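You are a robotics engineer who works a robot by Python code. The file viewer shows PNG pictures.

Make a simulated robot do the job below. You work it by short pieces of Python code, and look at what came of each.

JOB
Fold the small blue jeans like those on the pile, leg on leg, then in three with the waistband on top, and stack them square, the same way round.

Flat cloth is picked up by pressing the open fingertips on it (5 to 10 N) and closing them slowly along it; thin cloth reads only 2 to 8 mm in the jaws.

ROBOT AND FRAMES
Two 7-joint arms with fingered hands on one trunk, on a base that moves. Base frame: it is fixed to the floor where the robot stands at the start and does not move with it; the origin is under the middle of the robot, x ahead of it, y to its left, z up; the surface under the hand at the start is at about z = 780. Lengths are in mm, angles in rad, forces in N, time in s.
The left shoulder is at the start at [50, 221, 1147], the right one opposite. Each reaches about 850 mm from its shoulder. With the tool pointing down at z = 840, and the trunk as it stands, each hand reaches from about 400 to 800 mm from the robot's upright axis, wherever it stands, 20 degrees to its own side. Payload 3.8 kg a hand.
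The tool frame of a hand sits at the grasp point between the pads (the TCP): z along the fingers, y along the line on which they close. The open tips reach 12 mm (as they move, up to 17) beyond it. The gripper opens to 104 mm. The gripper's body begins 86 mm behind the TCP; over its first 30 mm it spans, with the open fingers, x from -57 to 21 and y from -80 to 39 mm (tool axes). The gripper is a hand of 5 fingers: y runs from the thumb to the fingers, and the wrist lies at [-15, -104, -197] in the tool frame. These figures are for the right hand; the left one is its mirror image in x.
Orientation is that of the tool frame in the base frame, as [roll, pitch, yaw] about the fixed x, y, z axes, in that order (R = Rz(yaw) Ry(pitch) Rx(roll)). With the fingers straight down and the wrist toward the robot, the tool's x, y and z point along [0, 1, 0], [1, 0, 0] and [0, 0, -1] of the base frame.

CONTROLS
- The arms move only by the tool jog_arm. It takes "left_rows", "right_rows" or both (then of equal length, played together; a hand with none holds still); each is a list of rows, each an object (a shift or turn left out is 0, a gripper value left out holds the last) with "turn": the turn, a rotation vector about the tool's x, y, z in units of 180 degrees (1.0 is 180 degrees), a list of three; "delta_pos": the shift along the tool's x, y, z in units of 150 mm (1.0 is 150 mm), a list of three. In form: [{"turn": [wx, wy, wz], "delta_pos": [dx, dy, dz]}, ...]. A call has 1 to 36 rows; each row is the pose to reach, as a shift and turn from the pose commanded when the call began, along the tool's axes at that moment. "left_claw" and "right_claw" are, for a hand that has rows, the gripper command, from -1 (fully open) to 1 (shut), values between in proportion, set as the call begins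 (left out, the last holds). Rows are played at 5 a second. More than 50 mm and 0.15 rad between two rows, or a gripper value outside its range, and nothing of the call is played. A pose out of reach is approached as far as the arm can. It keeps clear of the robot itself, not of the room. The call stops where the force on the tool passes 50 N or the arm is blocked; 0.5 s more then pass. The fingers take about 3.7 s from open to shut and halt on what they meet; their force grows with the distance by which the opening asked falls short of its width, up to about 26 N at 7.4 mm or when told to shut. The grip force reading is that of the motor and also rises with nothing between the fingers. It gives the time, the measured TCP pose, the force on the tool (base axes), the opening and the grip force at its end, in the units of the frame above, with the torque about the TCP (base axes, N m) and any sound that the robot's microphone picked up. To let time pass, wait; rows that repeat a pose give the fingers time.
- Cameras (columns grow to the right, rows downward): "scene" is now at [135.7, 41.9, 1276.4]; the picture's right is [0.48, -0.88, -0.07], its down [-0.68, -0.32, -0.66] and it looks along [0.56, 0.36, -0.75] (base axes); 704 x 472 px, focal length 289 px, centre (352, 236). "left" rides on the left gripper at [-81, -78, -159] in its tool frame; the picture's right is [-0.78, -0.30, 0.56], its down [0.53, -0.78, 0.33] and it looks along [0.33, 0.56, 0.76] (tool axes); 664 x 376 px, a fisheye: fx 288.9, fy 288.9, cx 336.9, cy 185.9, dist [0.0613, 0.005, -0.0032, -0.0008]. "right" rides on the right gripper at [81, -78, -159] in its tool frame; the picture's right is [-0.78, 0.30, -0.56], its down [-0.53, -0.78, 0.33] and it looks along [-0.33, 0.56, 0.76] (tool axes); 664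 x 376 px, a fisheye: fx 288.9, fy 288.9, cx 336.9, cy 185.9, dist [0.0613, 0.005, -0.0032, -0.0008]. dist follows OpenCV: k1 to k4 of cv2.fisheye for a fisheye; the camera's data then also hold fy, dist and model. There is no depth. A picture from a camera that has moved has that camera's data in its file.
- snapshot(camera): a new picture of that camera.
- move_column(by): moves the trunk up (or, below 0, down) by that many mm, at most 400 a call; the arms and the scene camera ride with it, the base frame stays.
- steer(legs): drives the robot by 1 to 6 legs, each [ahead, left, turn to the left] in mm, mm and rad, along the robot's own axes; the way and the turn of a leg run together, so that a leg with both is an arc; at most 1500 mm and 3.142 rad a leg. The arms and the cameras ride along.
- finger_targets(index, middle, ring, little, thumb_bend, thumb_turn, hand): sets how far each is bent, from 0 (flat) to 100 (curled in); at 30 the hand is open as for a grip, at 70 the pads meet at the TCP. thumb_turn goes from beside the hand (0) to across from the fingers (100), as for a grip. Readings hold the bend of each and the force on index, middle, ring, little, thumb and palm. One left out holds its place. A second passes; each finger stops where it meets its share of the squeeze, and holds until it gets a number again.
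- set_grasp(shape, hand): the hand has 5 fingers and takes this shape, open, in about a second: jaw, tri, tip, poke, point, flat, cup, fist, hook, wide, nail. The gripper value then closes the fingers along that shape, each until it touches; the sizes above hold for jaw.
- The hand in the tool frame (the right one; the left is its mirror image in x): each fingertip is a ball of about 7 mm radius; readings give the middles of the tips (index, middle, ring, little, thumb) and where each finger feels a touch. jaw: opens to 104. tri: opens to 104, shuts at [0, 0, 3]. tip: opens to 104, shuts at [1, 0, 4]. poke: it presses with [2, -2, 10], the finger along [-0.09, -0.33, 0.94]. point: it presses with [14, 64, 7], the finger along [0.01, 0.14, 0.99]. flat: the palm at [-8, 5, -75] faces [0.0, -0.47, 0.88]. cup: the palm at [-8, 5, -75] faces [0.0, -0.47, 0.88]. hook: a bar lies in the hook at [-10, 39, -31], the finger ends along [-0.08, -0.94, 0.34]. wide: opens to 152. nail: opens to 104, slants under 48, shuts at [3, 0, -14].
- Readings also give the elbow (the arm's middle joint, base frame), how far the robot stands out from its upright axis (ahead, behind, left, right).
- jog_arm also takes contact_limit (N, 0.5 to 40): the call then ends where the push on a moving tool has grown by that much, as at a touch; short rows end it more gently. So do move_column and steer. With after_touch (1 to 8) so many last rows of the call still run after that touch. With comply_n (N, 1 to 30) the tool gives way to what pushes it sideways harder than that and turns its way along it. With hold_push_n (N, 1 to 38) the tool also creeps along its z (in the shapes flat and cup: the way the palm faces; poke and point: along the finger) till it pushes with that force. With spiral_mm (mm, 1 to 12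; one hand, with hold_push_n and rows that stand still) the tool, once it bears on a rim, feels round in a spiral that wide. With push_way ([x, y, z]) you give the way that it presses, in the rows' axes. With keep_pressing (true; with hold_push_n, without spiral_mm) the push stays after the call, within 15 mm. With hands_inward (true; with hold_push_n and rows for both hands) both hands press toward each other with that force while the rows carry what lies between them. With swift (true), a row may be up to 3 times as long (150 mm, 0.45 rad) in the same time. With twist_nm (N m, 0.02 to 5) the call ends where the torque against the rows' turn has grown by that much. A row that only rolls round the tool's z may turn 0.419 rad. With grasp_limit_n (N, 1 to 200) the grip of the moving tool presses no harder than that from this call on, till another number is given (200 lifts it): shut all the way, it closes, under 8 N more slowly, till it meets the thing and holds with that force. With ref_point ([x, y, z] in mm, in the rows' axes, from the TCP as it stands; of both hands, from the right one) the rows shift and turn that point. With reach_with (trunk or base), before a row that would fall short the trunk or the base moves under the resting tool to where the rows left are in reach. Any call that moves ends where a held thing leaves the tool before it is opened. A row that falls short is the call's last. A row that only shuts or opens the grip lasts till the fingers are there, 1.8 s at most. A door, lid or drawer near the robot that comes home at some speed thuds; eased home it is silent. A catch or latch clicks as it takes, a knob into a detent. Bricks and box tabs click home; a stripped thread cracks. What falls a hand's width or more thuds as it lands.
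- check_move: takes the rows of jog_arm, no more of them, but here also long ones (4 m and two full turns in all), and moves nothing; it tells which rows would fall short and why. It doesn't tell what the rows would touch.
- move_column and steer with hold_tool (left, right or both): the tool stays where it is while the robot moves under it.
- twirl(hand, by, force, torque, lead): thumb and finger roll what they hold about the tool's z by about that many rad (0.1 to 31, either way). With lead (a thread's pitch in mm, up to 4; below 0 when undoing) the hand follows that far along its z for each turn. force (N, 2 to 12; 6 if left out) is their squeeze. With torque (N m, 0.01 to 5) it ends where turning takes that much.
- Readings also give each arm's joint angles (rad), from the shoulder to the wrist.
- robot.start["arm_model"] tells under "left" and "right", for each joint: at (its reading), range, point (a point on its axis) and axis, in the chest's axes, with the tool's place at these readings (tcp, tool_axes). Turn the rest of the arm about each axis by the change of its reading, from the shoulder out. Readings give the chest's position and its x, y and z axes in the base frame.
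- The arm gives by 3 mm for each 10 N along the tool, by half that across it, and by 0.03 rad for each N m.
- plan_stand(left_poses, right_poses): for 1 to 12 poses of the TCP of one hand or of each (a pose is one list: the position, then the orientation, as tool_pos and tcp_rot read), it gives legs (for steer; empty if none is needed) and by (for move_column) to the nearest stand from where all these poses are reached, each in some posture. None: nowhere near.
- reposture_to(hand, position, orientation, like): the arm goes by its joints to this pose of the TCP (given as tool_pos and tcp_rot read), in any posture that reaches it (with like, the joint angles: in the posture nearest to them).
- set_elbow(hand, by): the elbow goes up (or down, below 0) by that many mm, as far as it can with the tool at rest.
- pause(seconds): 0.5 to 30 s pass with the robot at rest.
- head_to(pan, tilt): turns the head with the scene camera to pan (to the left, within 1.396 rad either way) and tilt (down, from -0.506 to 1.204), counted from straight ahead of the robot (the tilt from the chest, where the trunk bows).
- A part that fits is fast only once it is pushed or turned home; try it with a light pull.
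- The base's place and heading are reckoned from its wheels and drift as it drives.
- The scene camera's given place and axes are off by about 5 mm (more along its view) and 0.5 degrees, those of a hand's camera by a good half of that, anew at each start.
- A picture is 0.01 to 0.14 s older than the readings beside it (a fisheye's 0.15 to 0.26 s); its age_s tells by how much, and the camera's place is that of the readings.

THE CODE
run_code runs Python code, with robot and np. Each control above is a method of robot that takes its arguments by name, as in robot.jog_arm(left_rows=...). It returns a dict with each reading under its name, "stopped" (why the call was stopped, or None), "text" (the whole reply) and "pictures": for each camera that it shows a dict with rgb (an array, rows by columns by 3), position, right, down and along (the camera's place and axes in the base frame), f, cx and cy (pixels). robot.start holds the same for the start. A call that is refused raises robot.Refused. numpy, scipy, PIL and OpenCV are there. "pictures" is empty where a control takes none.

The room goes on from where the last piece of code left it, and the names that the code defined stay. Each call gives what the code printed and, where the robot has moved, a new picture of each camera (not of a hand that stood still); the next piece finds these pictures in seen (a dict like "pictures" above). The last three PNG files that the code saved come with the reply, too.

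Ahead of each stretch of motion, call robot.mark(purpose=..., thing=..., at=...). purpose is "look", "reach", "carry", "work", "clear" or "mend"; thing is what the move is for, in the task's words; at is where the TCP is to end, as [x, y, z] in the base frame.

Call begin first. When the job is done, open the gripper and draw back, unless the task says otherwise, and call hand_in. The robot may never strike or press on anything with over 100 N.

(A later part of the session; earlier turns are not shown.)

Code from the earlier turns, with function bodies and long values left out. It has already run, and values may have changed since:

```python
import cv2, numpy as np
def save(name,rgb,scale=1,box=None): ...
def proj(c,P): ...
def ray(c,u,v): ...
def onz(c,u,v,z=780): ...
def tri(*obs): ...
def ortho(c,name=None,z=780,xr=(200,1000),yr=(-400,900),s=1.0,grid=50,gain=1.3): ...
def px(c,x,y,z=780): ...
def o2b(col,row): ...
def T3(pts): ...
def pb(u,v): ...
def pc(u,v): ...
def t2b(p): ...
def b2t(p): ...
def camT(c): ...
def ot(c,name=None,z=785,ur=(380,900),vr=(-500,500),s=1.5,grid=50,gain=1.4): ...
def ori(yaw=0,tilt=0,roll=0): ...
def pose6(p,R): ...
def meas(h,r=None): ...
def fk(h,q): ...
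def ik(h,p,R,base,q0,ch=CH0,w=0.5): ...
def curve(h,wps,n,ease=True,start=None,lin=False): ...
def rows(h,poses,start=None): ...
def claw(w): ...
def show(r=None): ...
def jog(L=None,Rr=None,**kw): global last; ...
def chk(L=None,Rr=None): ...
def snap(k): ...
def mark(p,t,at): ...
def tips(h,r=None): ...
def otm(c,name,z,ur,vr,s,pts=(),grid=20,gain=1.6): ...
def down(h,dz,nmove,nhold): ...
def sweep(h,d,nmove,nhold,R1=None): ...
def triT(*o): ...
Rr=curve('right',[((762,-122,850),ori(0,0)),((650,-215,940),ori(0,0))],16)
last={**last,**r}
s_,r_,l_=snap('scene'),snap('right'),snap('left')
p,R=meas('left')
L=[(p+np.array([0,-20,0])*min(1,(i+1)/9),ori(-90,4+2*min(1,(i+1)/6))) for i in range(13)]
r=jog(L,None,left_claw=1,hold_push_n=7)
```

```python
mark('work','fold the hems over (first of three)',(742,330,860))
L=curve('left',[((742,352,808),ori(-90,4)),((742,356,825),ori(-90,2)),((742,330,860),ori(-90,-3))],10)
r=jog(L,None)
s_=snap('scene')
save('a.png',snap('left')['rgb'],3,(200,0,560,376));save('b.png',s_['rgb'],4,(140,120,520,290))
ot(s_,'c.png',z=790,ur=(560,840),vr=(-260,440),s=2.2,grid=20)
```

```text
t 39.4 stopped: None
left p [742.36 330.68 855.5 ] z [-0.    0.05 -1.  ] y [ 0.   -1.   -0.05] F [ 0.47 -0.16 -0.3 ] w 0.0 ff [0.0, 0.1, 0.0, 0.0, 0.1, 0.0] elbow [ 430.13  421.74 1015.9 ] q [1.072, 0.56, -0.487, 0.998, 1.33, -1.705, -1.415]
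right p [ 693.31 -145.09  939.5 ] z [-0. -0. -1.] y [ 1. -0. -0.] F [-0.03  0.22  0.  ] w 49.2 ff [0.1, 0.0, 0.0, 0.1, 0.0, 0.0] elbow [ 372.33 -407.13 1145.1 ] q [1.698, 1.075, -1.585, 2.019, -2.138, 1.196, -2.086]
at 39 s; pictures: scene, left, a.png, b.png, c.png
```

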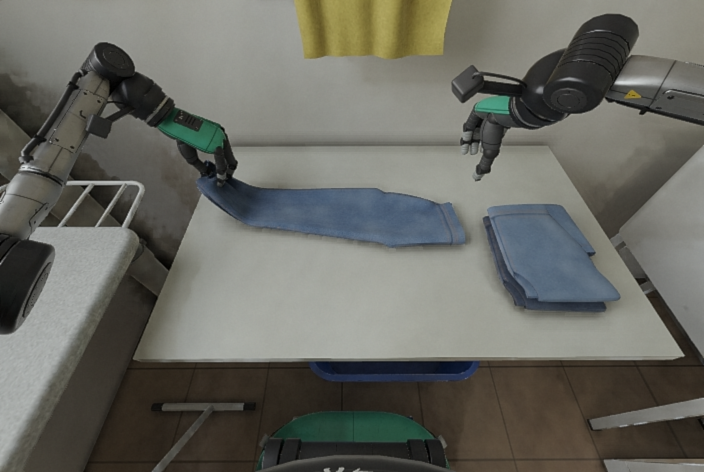

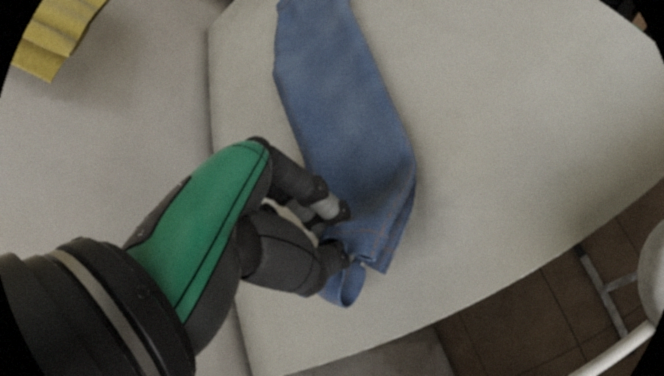

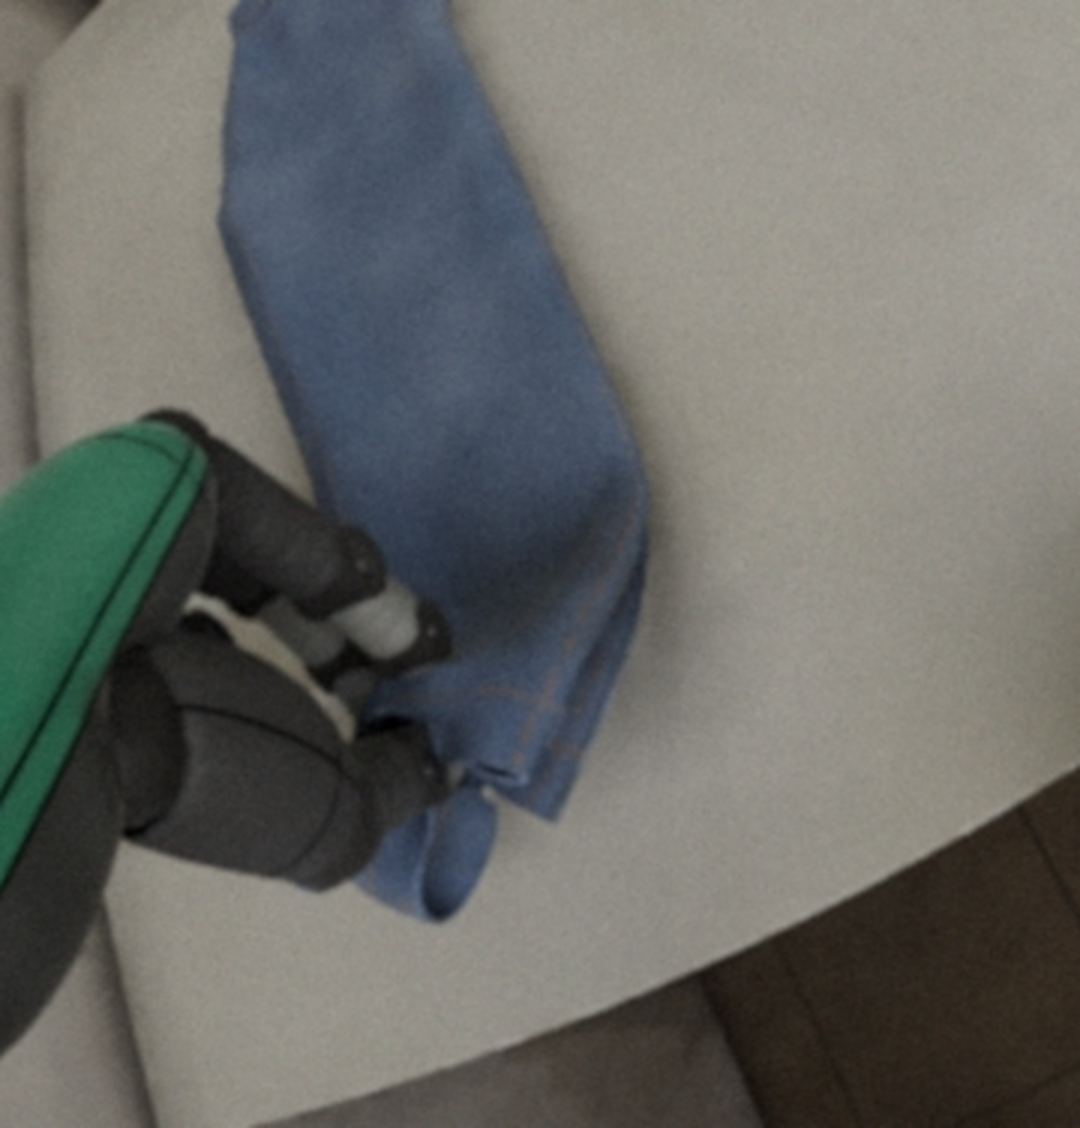

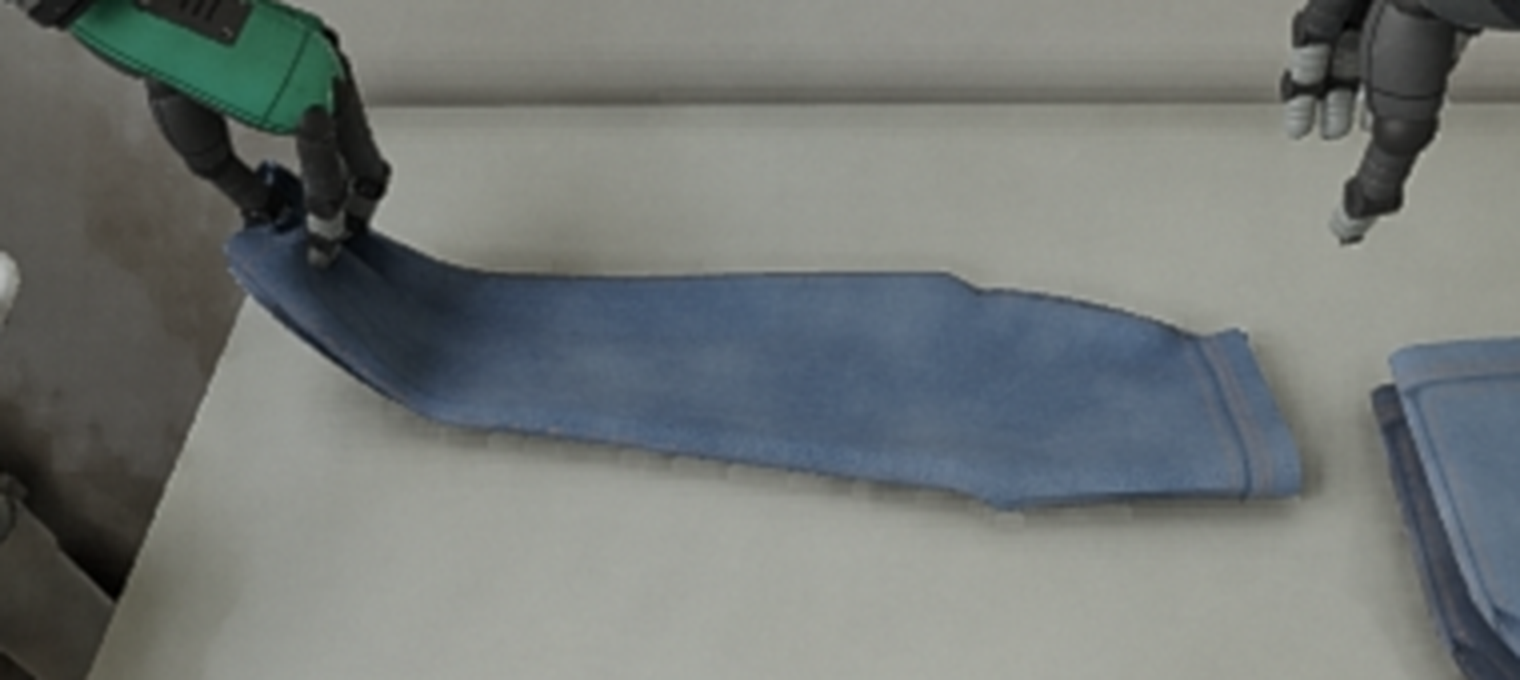

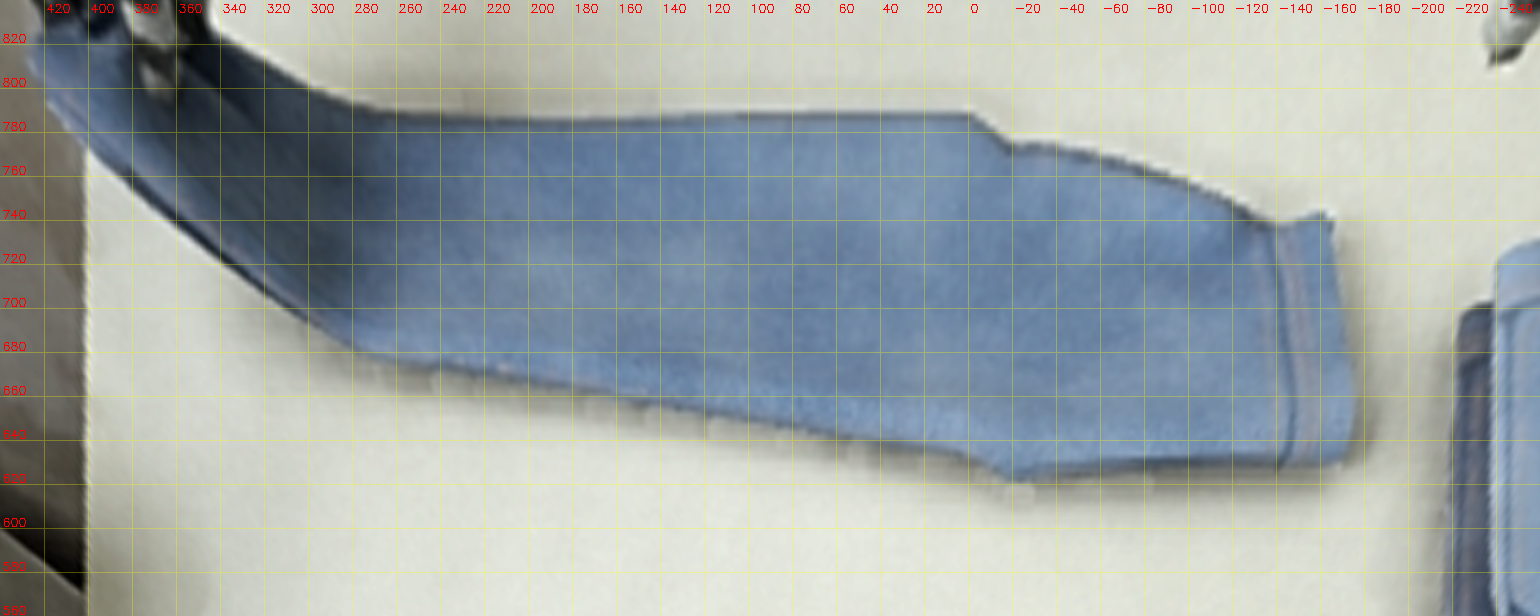

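```python
mark('work','fold the hems over (first of three)',(741,154,815))
L=curve('left',[((742,265,886),ori(-90,-12)),((741,202,866),ori(-90,-22)),((741,168,835),ori(-90,-28)),((741,154,815),ori(-90,-30))],16)
chk(L)
r=jog(L,None)
s_=snap('scene')
save('a.png',snap('left')['rgb'],3,(200,0,560,376));save('b.png',s_['rgb'],5,(200,130,500,290))
ot(s_,'c.png',z=790,ur=(560,840),vr=(-260,440),s=2.2,grid=20)
```

```text
every row is in reach
left fingertips at the last pose, as now bent (base frame): [[644.0, 379.0, 808.0], [662.0, 383.0, 808.0], [676.0, 394.0, 815.0], [693.0, 391.0, 825.0], [649.0, 393.0, 818.0]]
t 43.2 stopped: None
left p [740.   154.18 815.5 ] z [ 0.    0.5  -0.87] y [-0.   -0.87 -0.5 ] F [0.1  0.28 0.1 ] w 0.0 ff [0.2, 0.0, 0.0, 0.0, 0.0, 0.0] elbow [ 469.    309.04 1013.  ] q [1.168, 0.185, -0.867, 1.016, 0.909, -1.642, -0.981]
right p [ 693.28 -145.18  939.4 ] z [-0. -0. -1.] y [ 1. -0. -0.] F [0.03 0.09 0.  ] w 49.2 ff [0.0, 0.0, 0.0, 0.1, 0.0, 0.1] elbow [ 372.33 -407.13 1145.1 ] q [1.698, 1.075, -1.585, 2.019, -2.14, 1.194, -2.086]
at 43 s; pictures: scene, left, a.png, b.png, c.png
```

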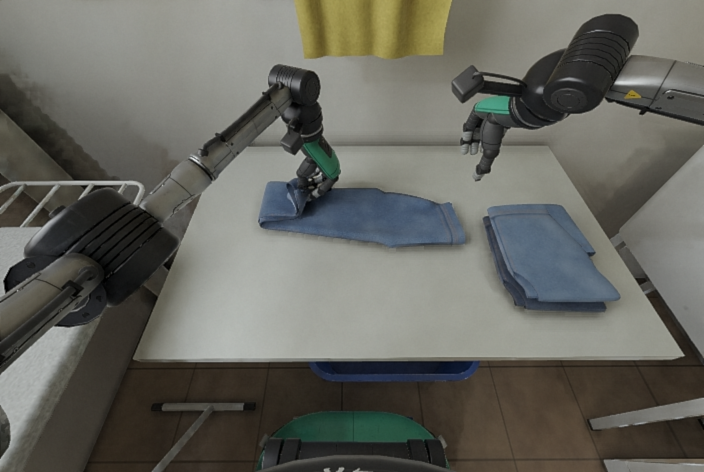

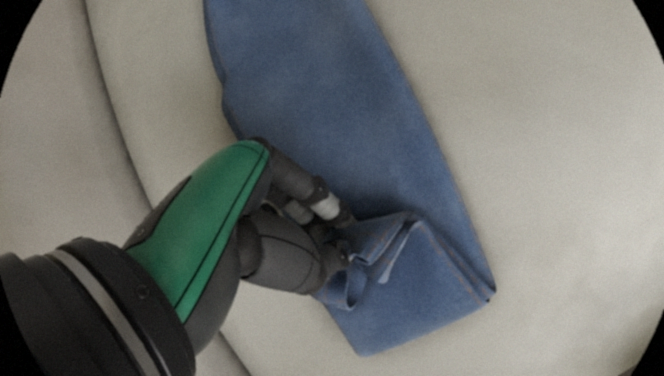

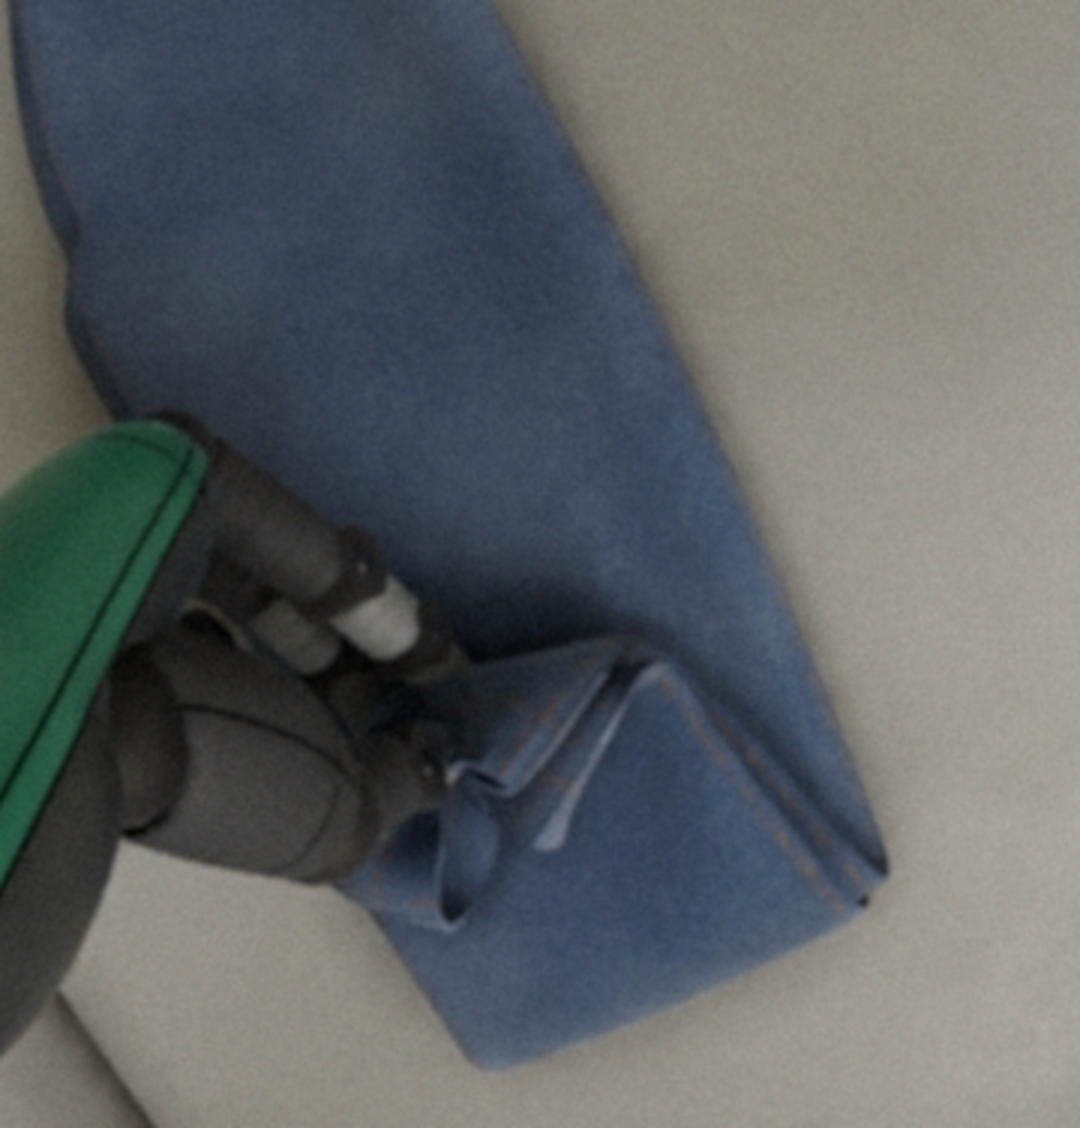

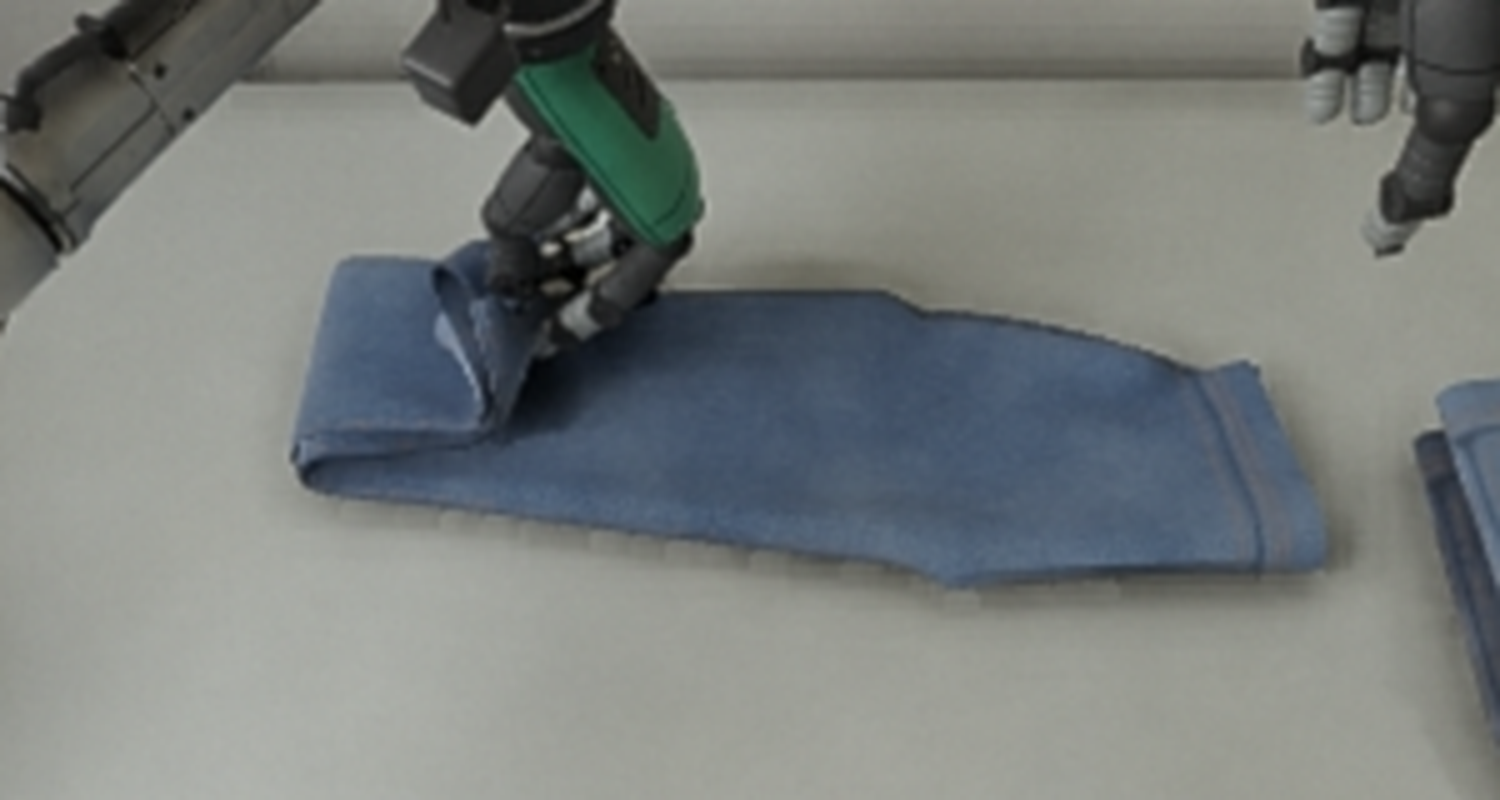

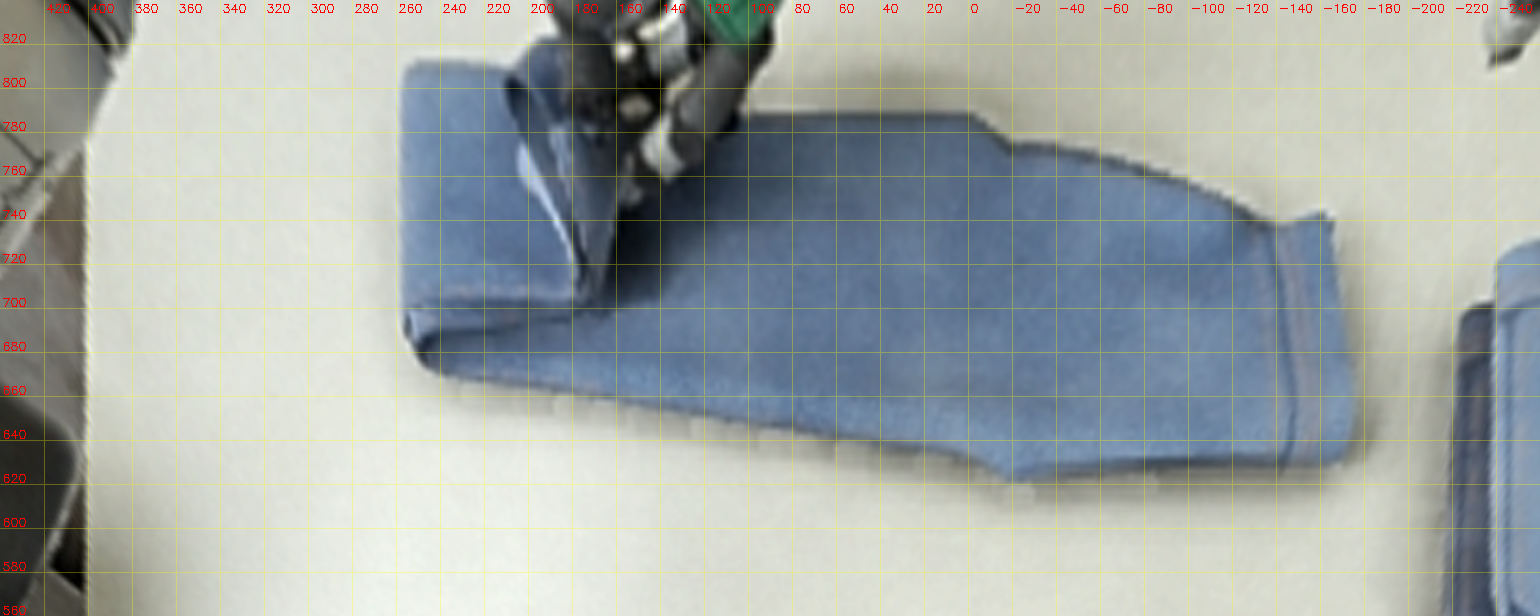

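```python
mark('work','fold the hems over: stroke them flat',(741,78,816))
L=curve('left',[((741,135,816),ori(-90,-14)),((741,105,814),ori(-90,-6)),((741,78,816),ori(-90,-3))],14,ease=False)
chk(L)
r=jog(L,None,left_claw=claw(36))
s_=snap('scene')
save('a.png',snap('left')['rgb'],3,(200,0,600,376));save('b.png',s_['rgb'],5,(200,130,500,290))
```

```text
every row is in reach
left fingertips at the last pose, as now bent (base frame): [[671.0, 304.0, 811.0], [690.0, 309.0, 811.0], [702.0, 322.0, 815.0], [717.0, 324.0, 828.0], [676.0, 320.0, 814.0]]
t 46.4 stopped: None
left p [741.25  77.99 815.9 ] z [-0.01  0.06 -1.  ] y [-0.   -1.   -0.06] F [-0.22  0.6   0.4 ] w 34.2 ff [0.0, 0.1, 0.1, 0.1, 0.0, 0.1] elbow [458.32 305.29 992.  ] q [1.073, 0.159, -0.695, 1.004, 1.157, -1.454, -1.084]
right p [ 693.5  -145.15  939.7 ] z [-0. -0. -1.] y [ 1. -0. -0.] F [-0.06  0.13  0.  ] w 49.2 ff [0.0, 0.0, 0.0, 0.0, 0.1, 0.1] elbow [ 372.33 -407.13 1145.1 ] q [1.7, 1.075, -1.585, 2.021, -2.138, 1.196, -2.086]
at 46 s; pictures: scene, left, a.png, b.png
```

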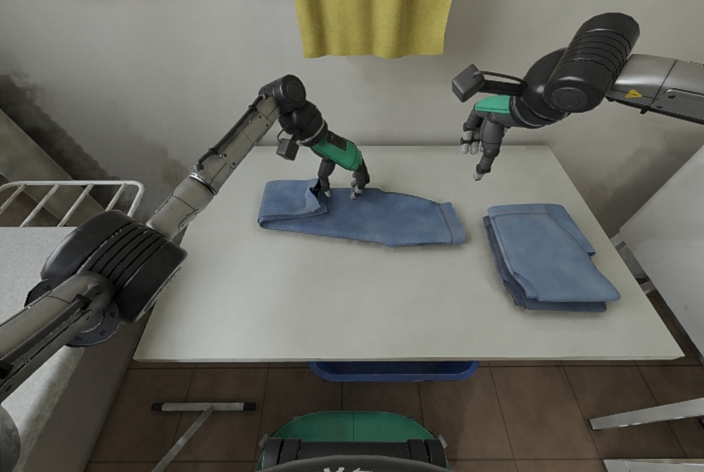

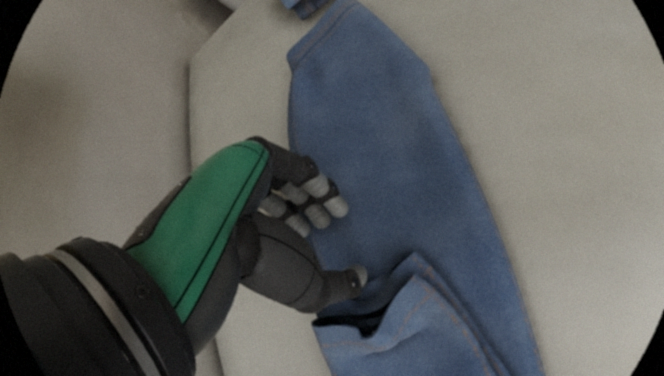

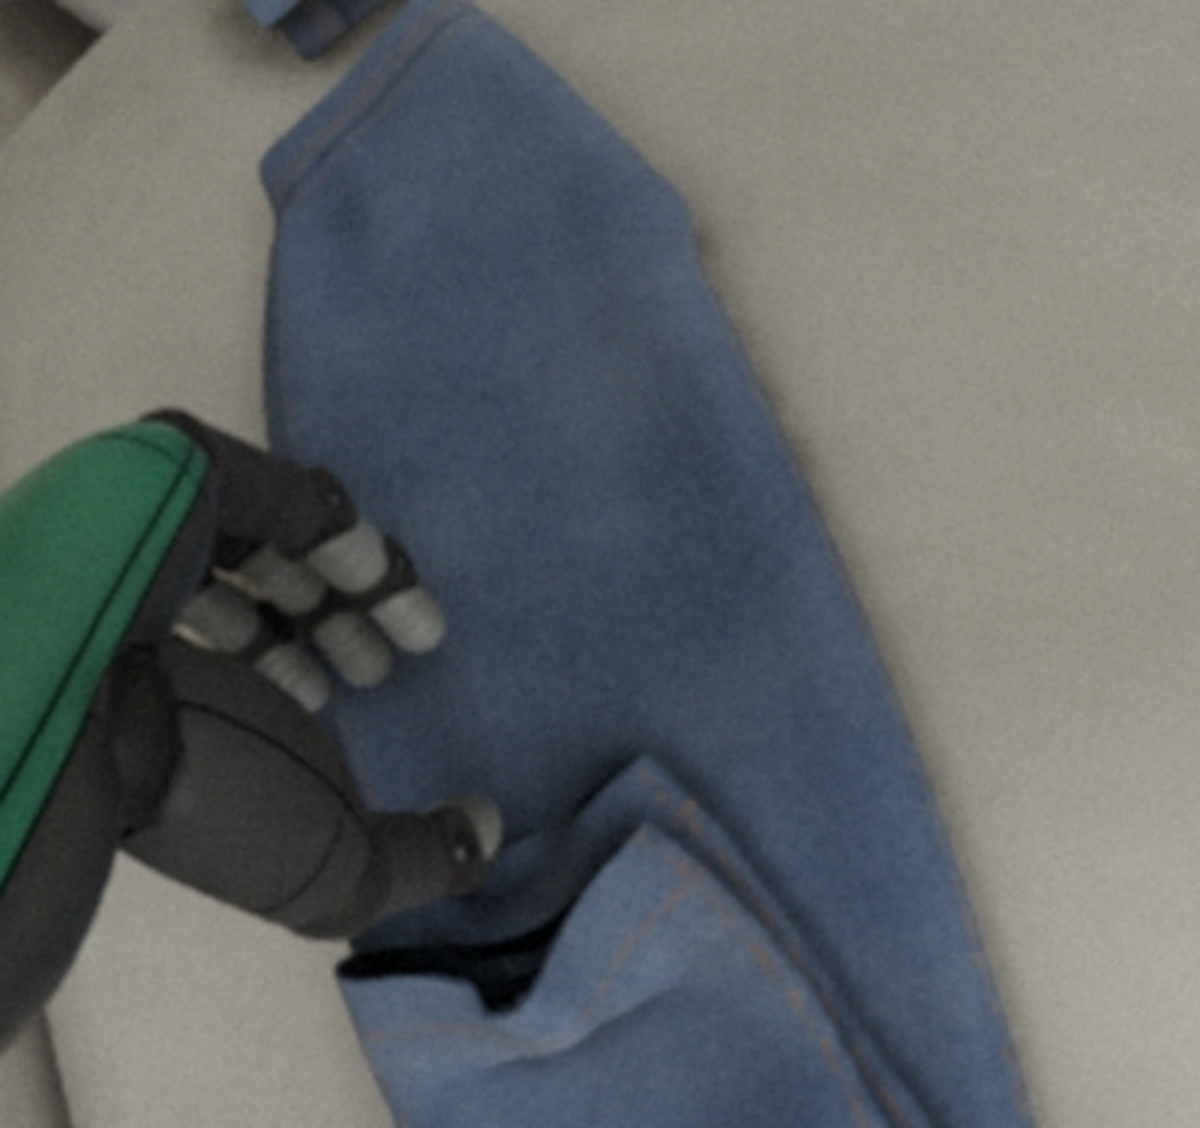

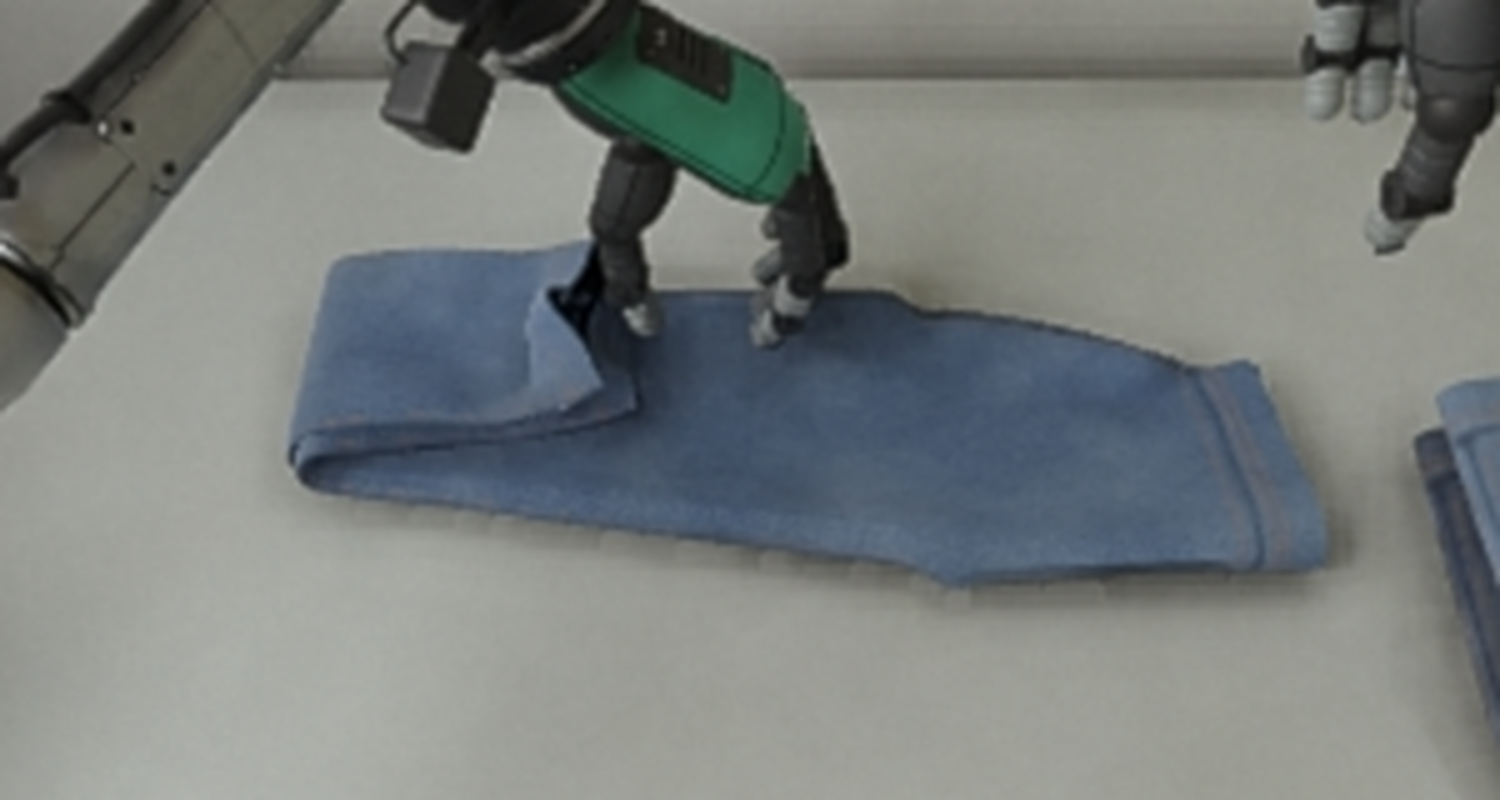

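```python
mark('clear','hems of the jeans',(741,150,870))
L=curve('left',[((741,80,850),ori(-90,-3)),((741,150,872),ori(-90,0))],8)
r=jog(L,None)
s_=snap('scene');l_=snap('left')
save('a.png',l_['rgb'],5,(260,120,520,376));save('b.png',s_['rgb'],8,(240,150,400,260))
```

```text
t 48.5 stopped: None
left p [740.86 149.55 871.  ] z [ 0. -0. -1.] y [ 0. -1.  0.] F [-0.13 -0.06  0.1 ] w 34.2 ff [0.0, 0.1, 0.0, 0.0, 0.1, 0.1] elbow [449.6  354.66 995.9 ] q [1.061, 0.321, -0.572, 1.161, 1.26, -1.59, -1.1]
right p [ 693.4  -145.12  939.4 ] z [-0. -0. -1.] y [ 1. -0. -0.] F [-0.06  0.13  0.1 ] w 49.2 ff [0.1, 0.0, 0.0, 0.0, 0.0, 0.1] elbow [ 372.42 -407.17 1143.8 ] q [1.698, 1.075, -1.585, 2.021, -2.138, 1.196, -2.086]
at 48 s; pictures: scene, left, a.png, b.png
```

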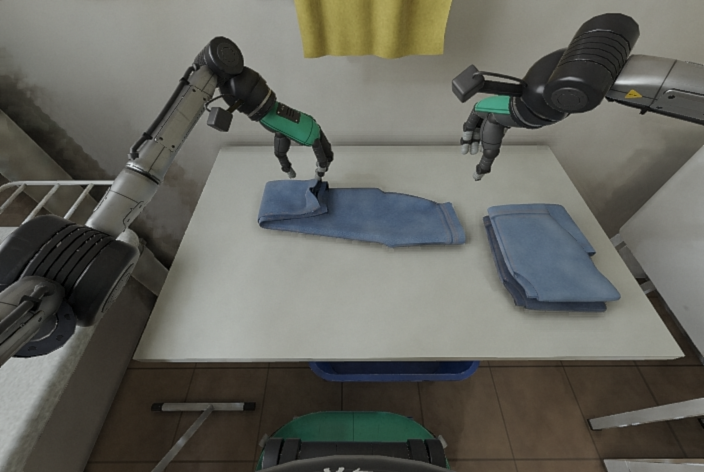

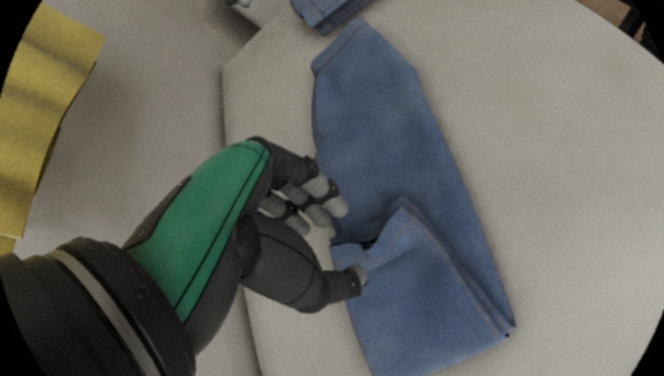

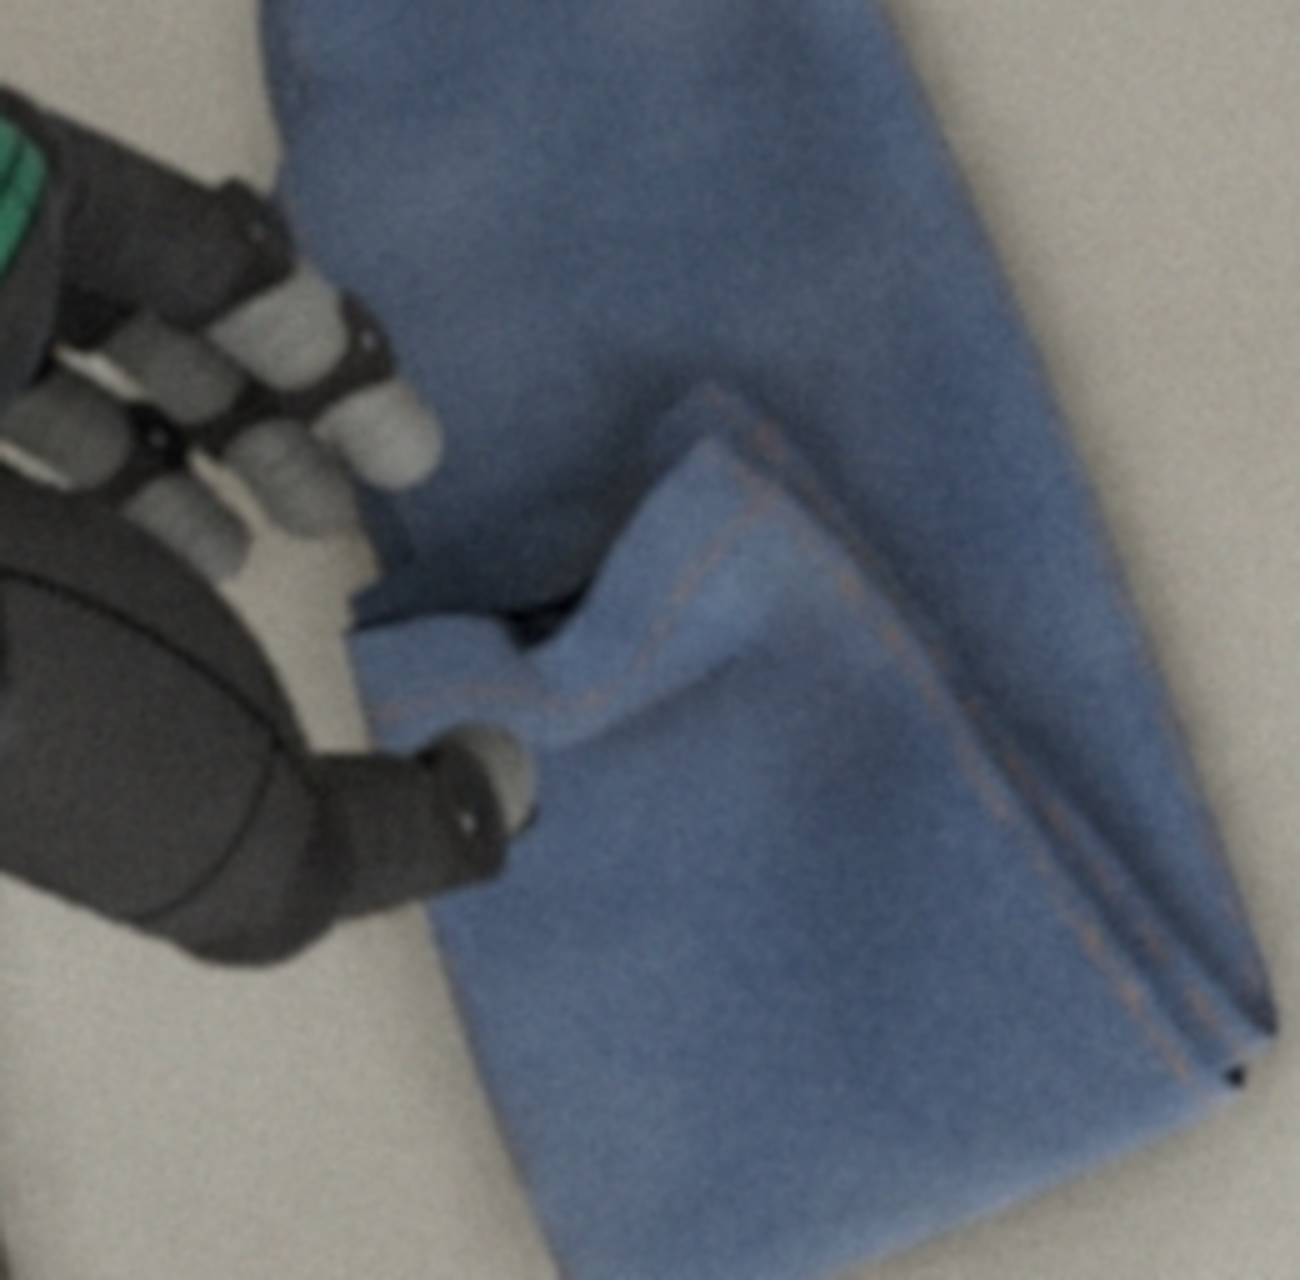

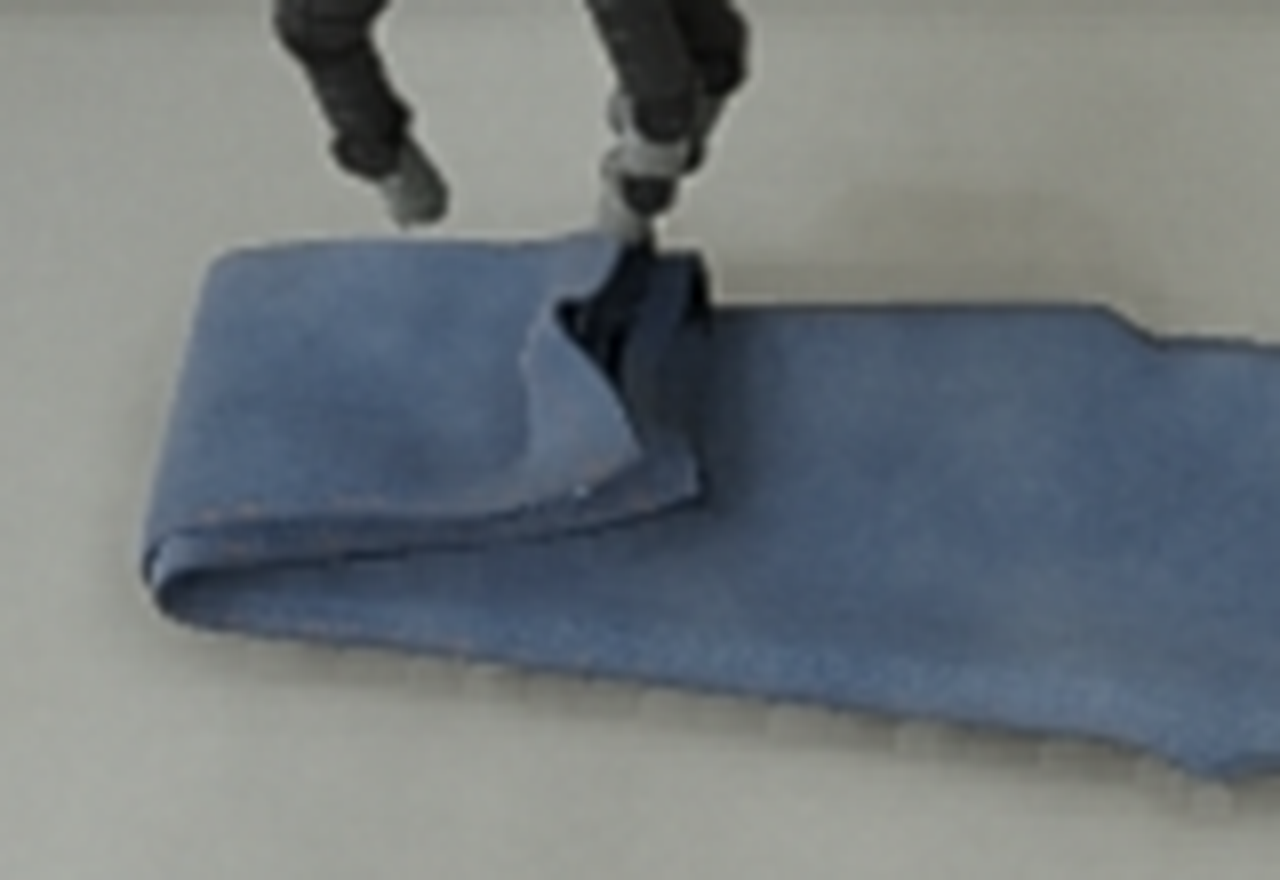

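```python
f=lambda x,y:(s_,240+x/8-.5,150+y/8-.5)
g=lambda x,y:(l_,260+x/5-.5,120+y/5-.5)
print('peak',triT(f(553,302),g(535,658)))
print('top near corner',triT(f(642,458),g(712,437)))
print('low near corner',triT(f(700,495),g(710,380)))
print('top far corner',triT(f(618,235),g(348,635)))
print('knee near',triT(f(148,560),g(1235,1090)))
print('kink',triT(f(520,365),g(560,712)))
```

```text
peak (array([745.46, 149.04, 831.08]), array([2., 2.]))
top near corner (array([707.69, 124.14, 812.61]), array([1., 1.]))
low near corner (array([705.49, 109.25, 800.92]), array([0.4, 0.4]))
top far corner (array([772.9 , 131.87, 832.59]), array([0.9, 0.9]))
knee near (array([680.72, 250.98, 804.73]), array([0.8, 0.8]))
kink (array([748.05, 156.97, 811.43]), array([4.1, 4.1]))
at 48 s; pictures: none, as the robot has not moved
```

```python
mark('mend','smooth the turned-up hem',(738,152,798))
L=curve('left',[((739,186,850),ori(-90,2)),((738,194,808),ori(-90,3))],8)
r=jog(L,None,left_claw=claw(20))
r=jog(sweep('left',(0,0,0),1,4,ori(-90,3)),None,hold_push_n=3)
r=jog(sweep('left',(0,-41,0),14,2,ori(-90,3)),None,hold_push_n=3,left_claw=claw(102))
print(tips('left'))
s_=snap('scene');l_=snap('left')
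save('a.png',l_['rgb'],4,(240,80,560,376));save('b.png',s_['rgb'],8,(240,150,400,260))
```

```text
t 50.6 stopped: None
left p [738.27 194.29 808.5 ] z [ 0.   -0.05 -1.  ] y [ 0.   -1.    0.05] F [-0.44  0.26  0.1 ] w 19.9 ff [0.1, 0.0, 0.1, 0.0, 0.1, 0.1] elbow [429.99 370.86 976.  ] q [0.96, 0.375, -0.524, 1.079, 1.3, -1.527, -1.286]
right p [ 693.4  -145.12  939.5 ] z [-0. -0. -1.] y [ 1. -0. -0.] F [-0.19  0.06  0.1 ] w 49.2 ff [0.0, 0.1, 0.1, 0.0, 0.0, 0.1] elbow [ 372.42 -407.17 1143.8 ] q [1.698, 1.075, -1.585, 2.021, -2.138, 1.196, -2.086]
t 51.7 stopped: None
left p [738.27 193.97 804.2 ] z [-0.   -0.06 -1.  ] y [-0.01 -1.    0.06] F [-0.03  0.54  0.7 ] w 20.1 ff [0.1, 0.1, 0.0, 0.0, 0.0, 0.1] elbow [430.77 369.75 976.1 ] q [0.96, 0.37, -0.522, 1.058, 1.306, -1.525, -1.311]
right p [ 693.31 -145.09  939.5 ] z [-0. -0. -1.] y [ 1. -0. -0.] F [-0.16  0.16  0.1 ] w 49.2 ff [0.0, 0.0, 0.0, 0.0, 0.0, 0.0] elbow [ 372.42 -407.17 1143.8 ] q [1.698, 1.075, -1.585, 2.021, -2.138, 1.196, -2.086]
t 55.5 stopped: None
left p [737.78 153.24 798.8 ] z [ 0.01 -0.05 -1.  ] y [ 0.   -1.    0.05] F [0.3  1.48 2.6 ] w 96.9 ff [0.0, 0.1, 0.0, 0.0, 0.0, 0.1] elbow [433.6  350.82 970.9 ] q [0.956, 0.307, -0.557, 1.072, 1.258, -1.477, -1.246]
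right p [ 693.21 -145.05  939.6 ] z [-0. -0. -1.] y [ 1. -0. -0.] F [-0.19  0.06  0.2 ] w 49.2 ff [0.0, 0.1, 0.0, 0.0, 0.0, 0.1] elbow [ 372.42 -407.17 1143.8 ] q [1.698, 1.075, -1.585, 2.021, -2.138, 1.196, -2.086]
[[731.65 100.8  797.41]
 [749.06  95.16 797.76]
 [766.24  94.79 801.67]
 [780.75  96.51 820.39]
 [737.13 211.04 795.2 ]]
at 56 s; pictures: scene, left, a.png, b.png
```

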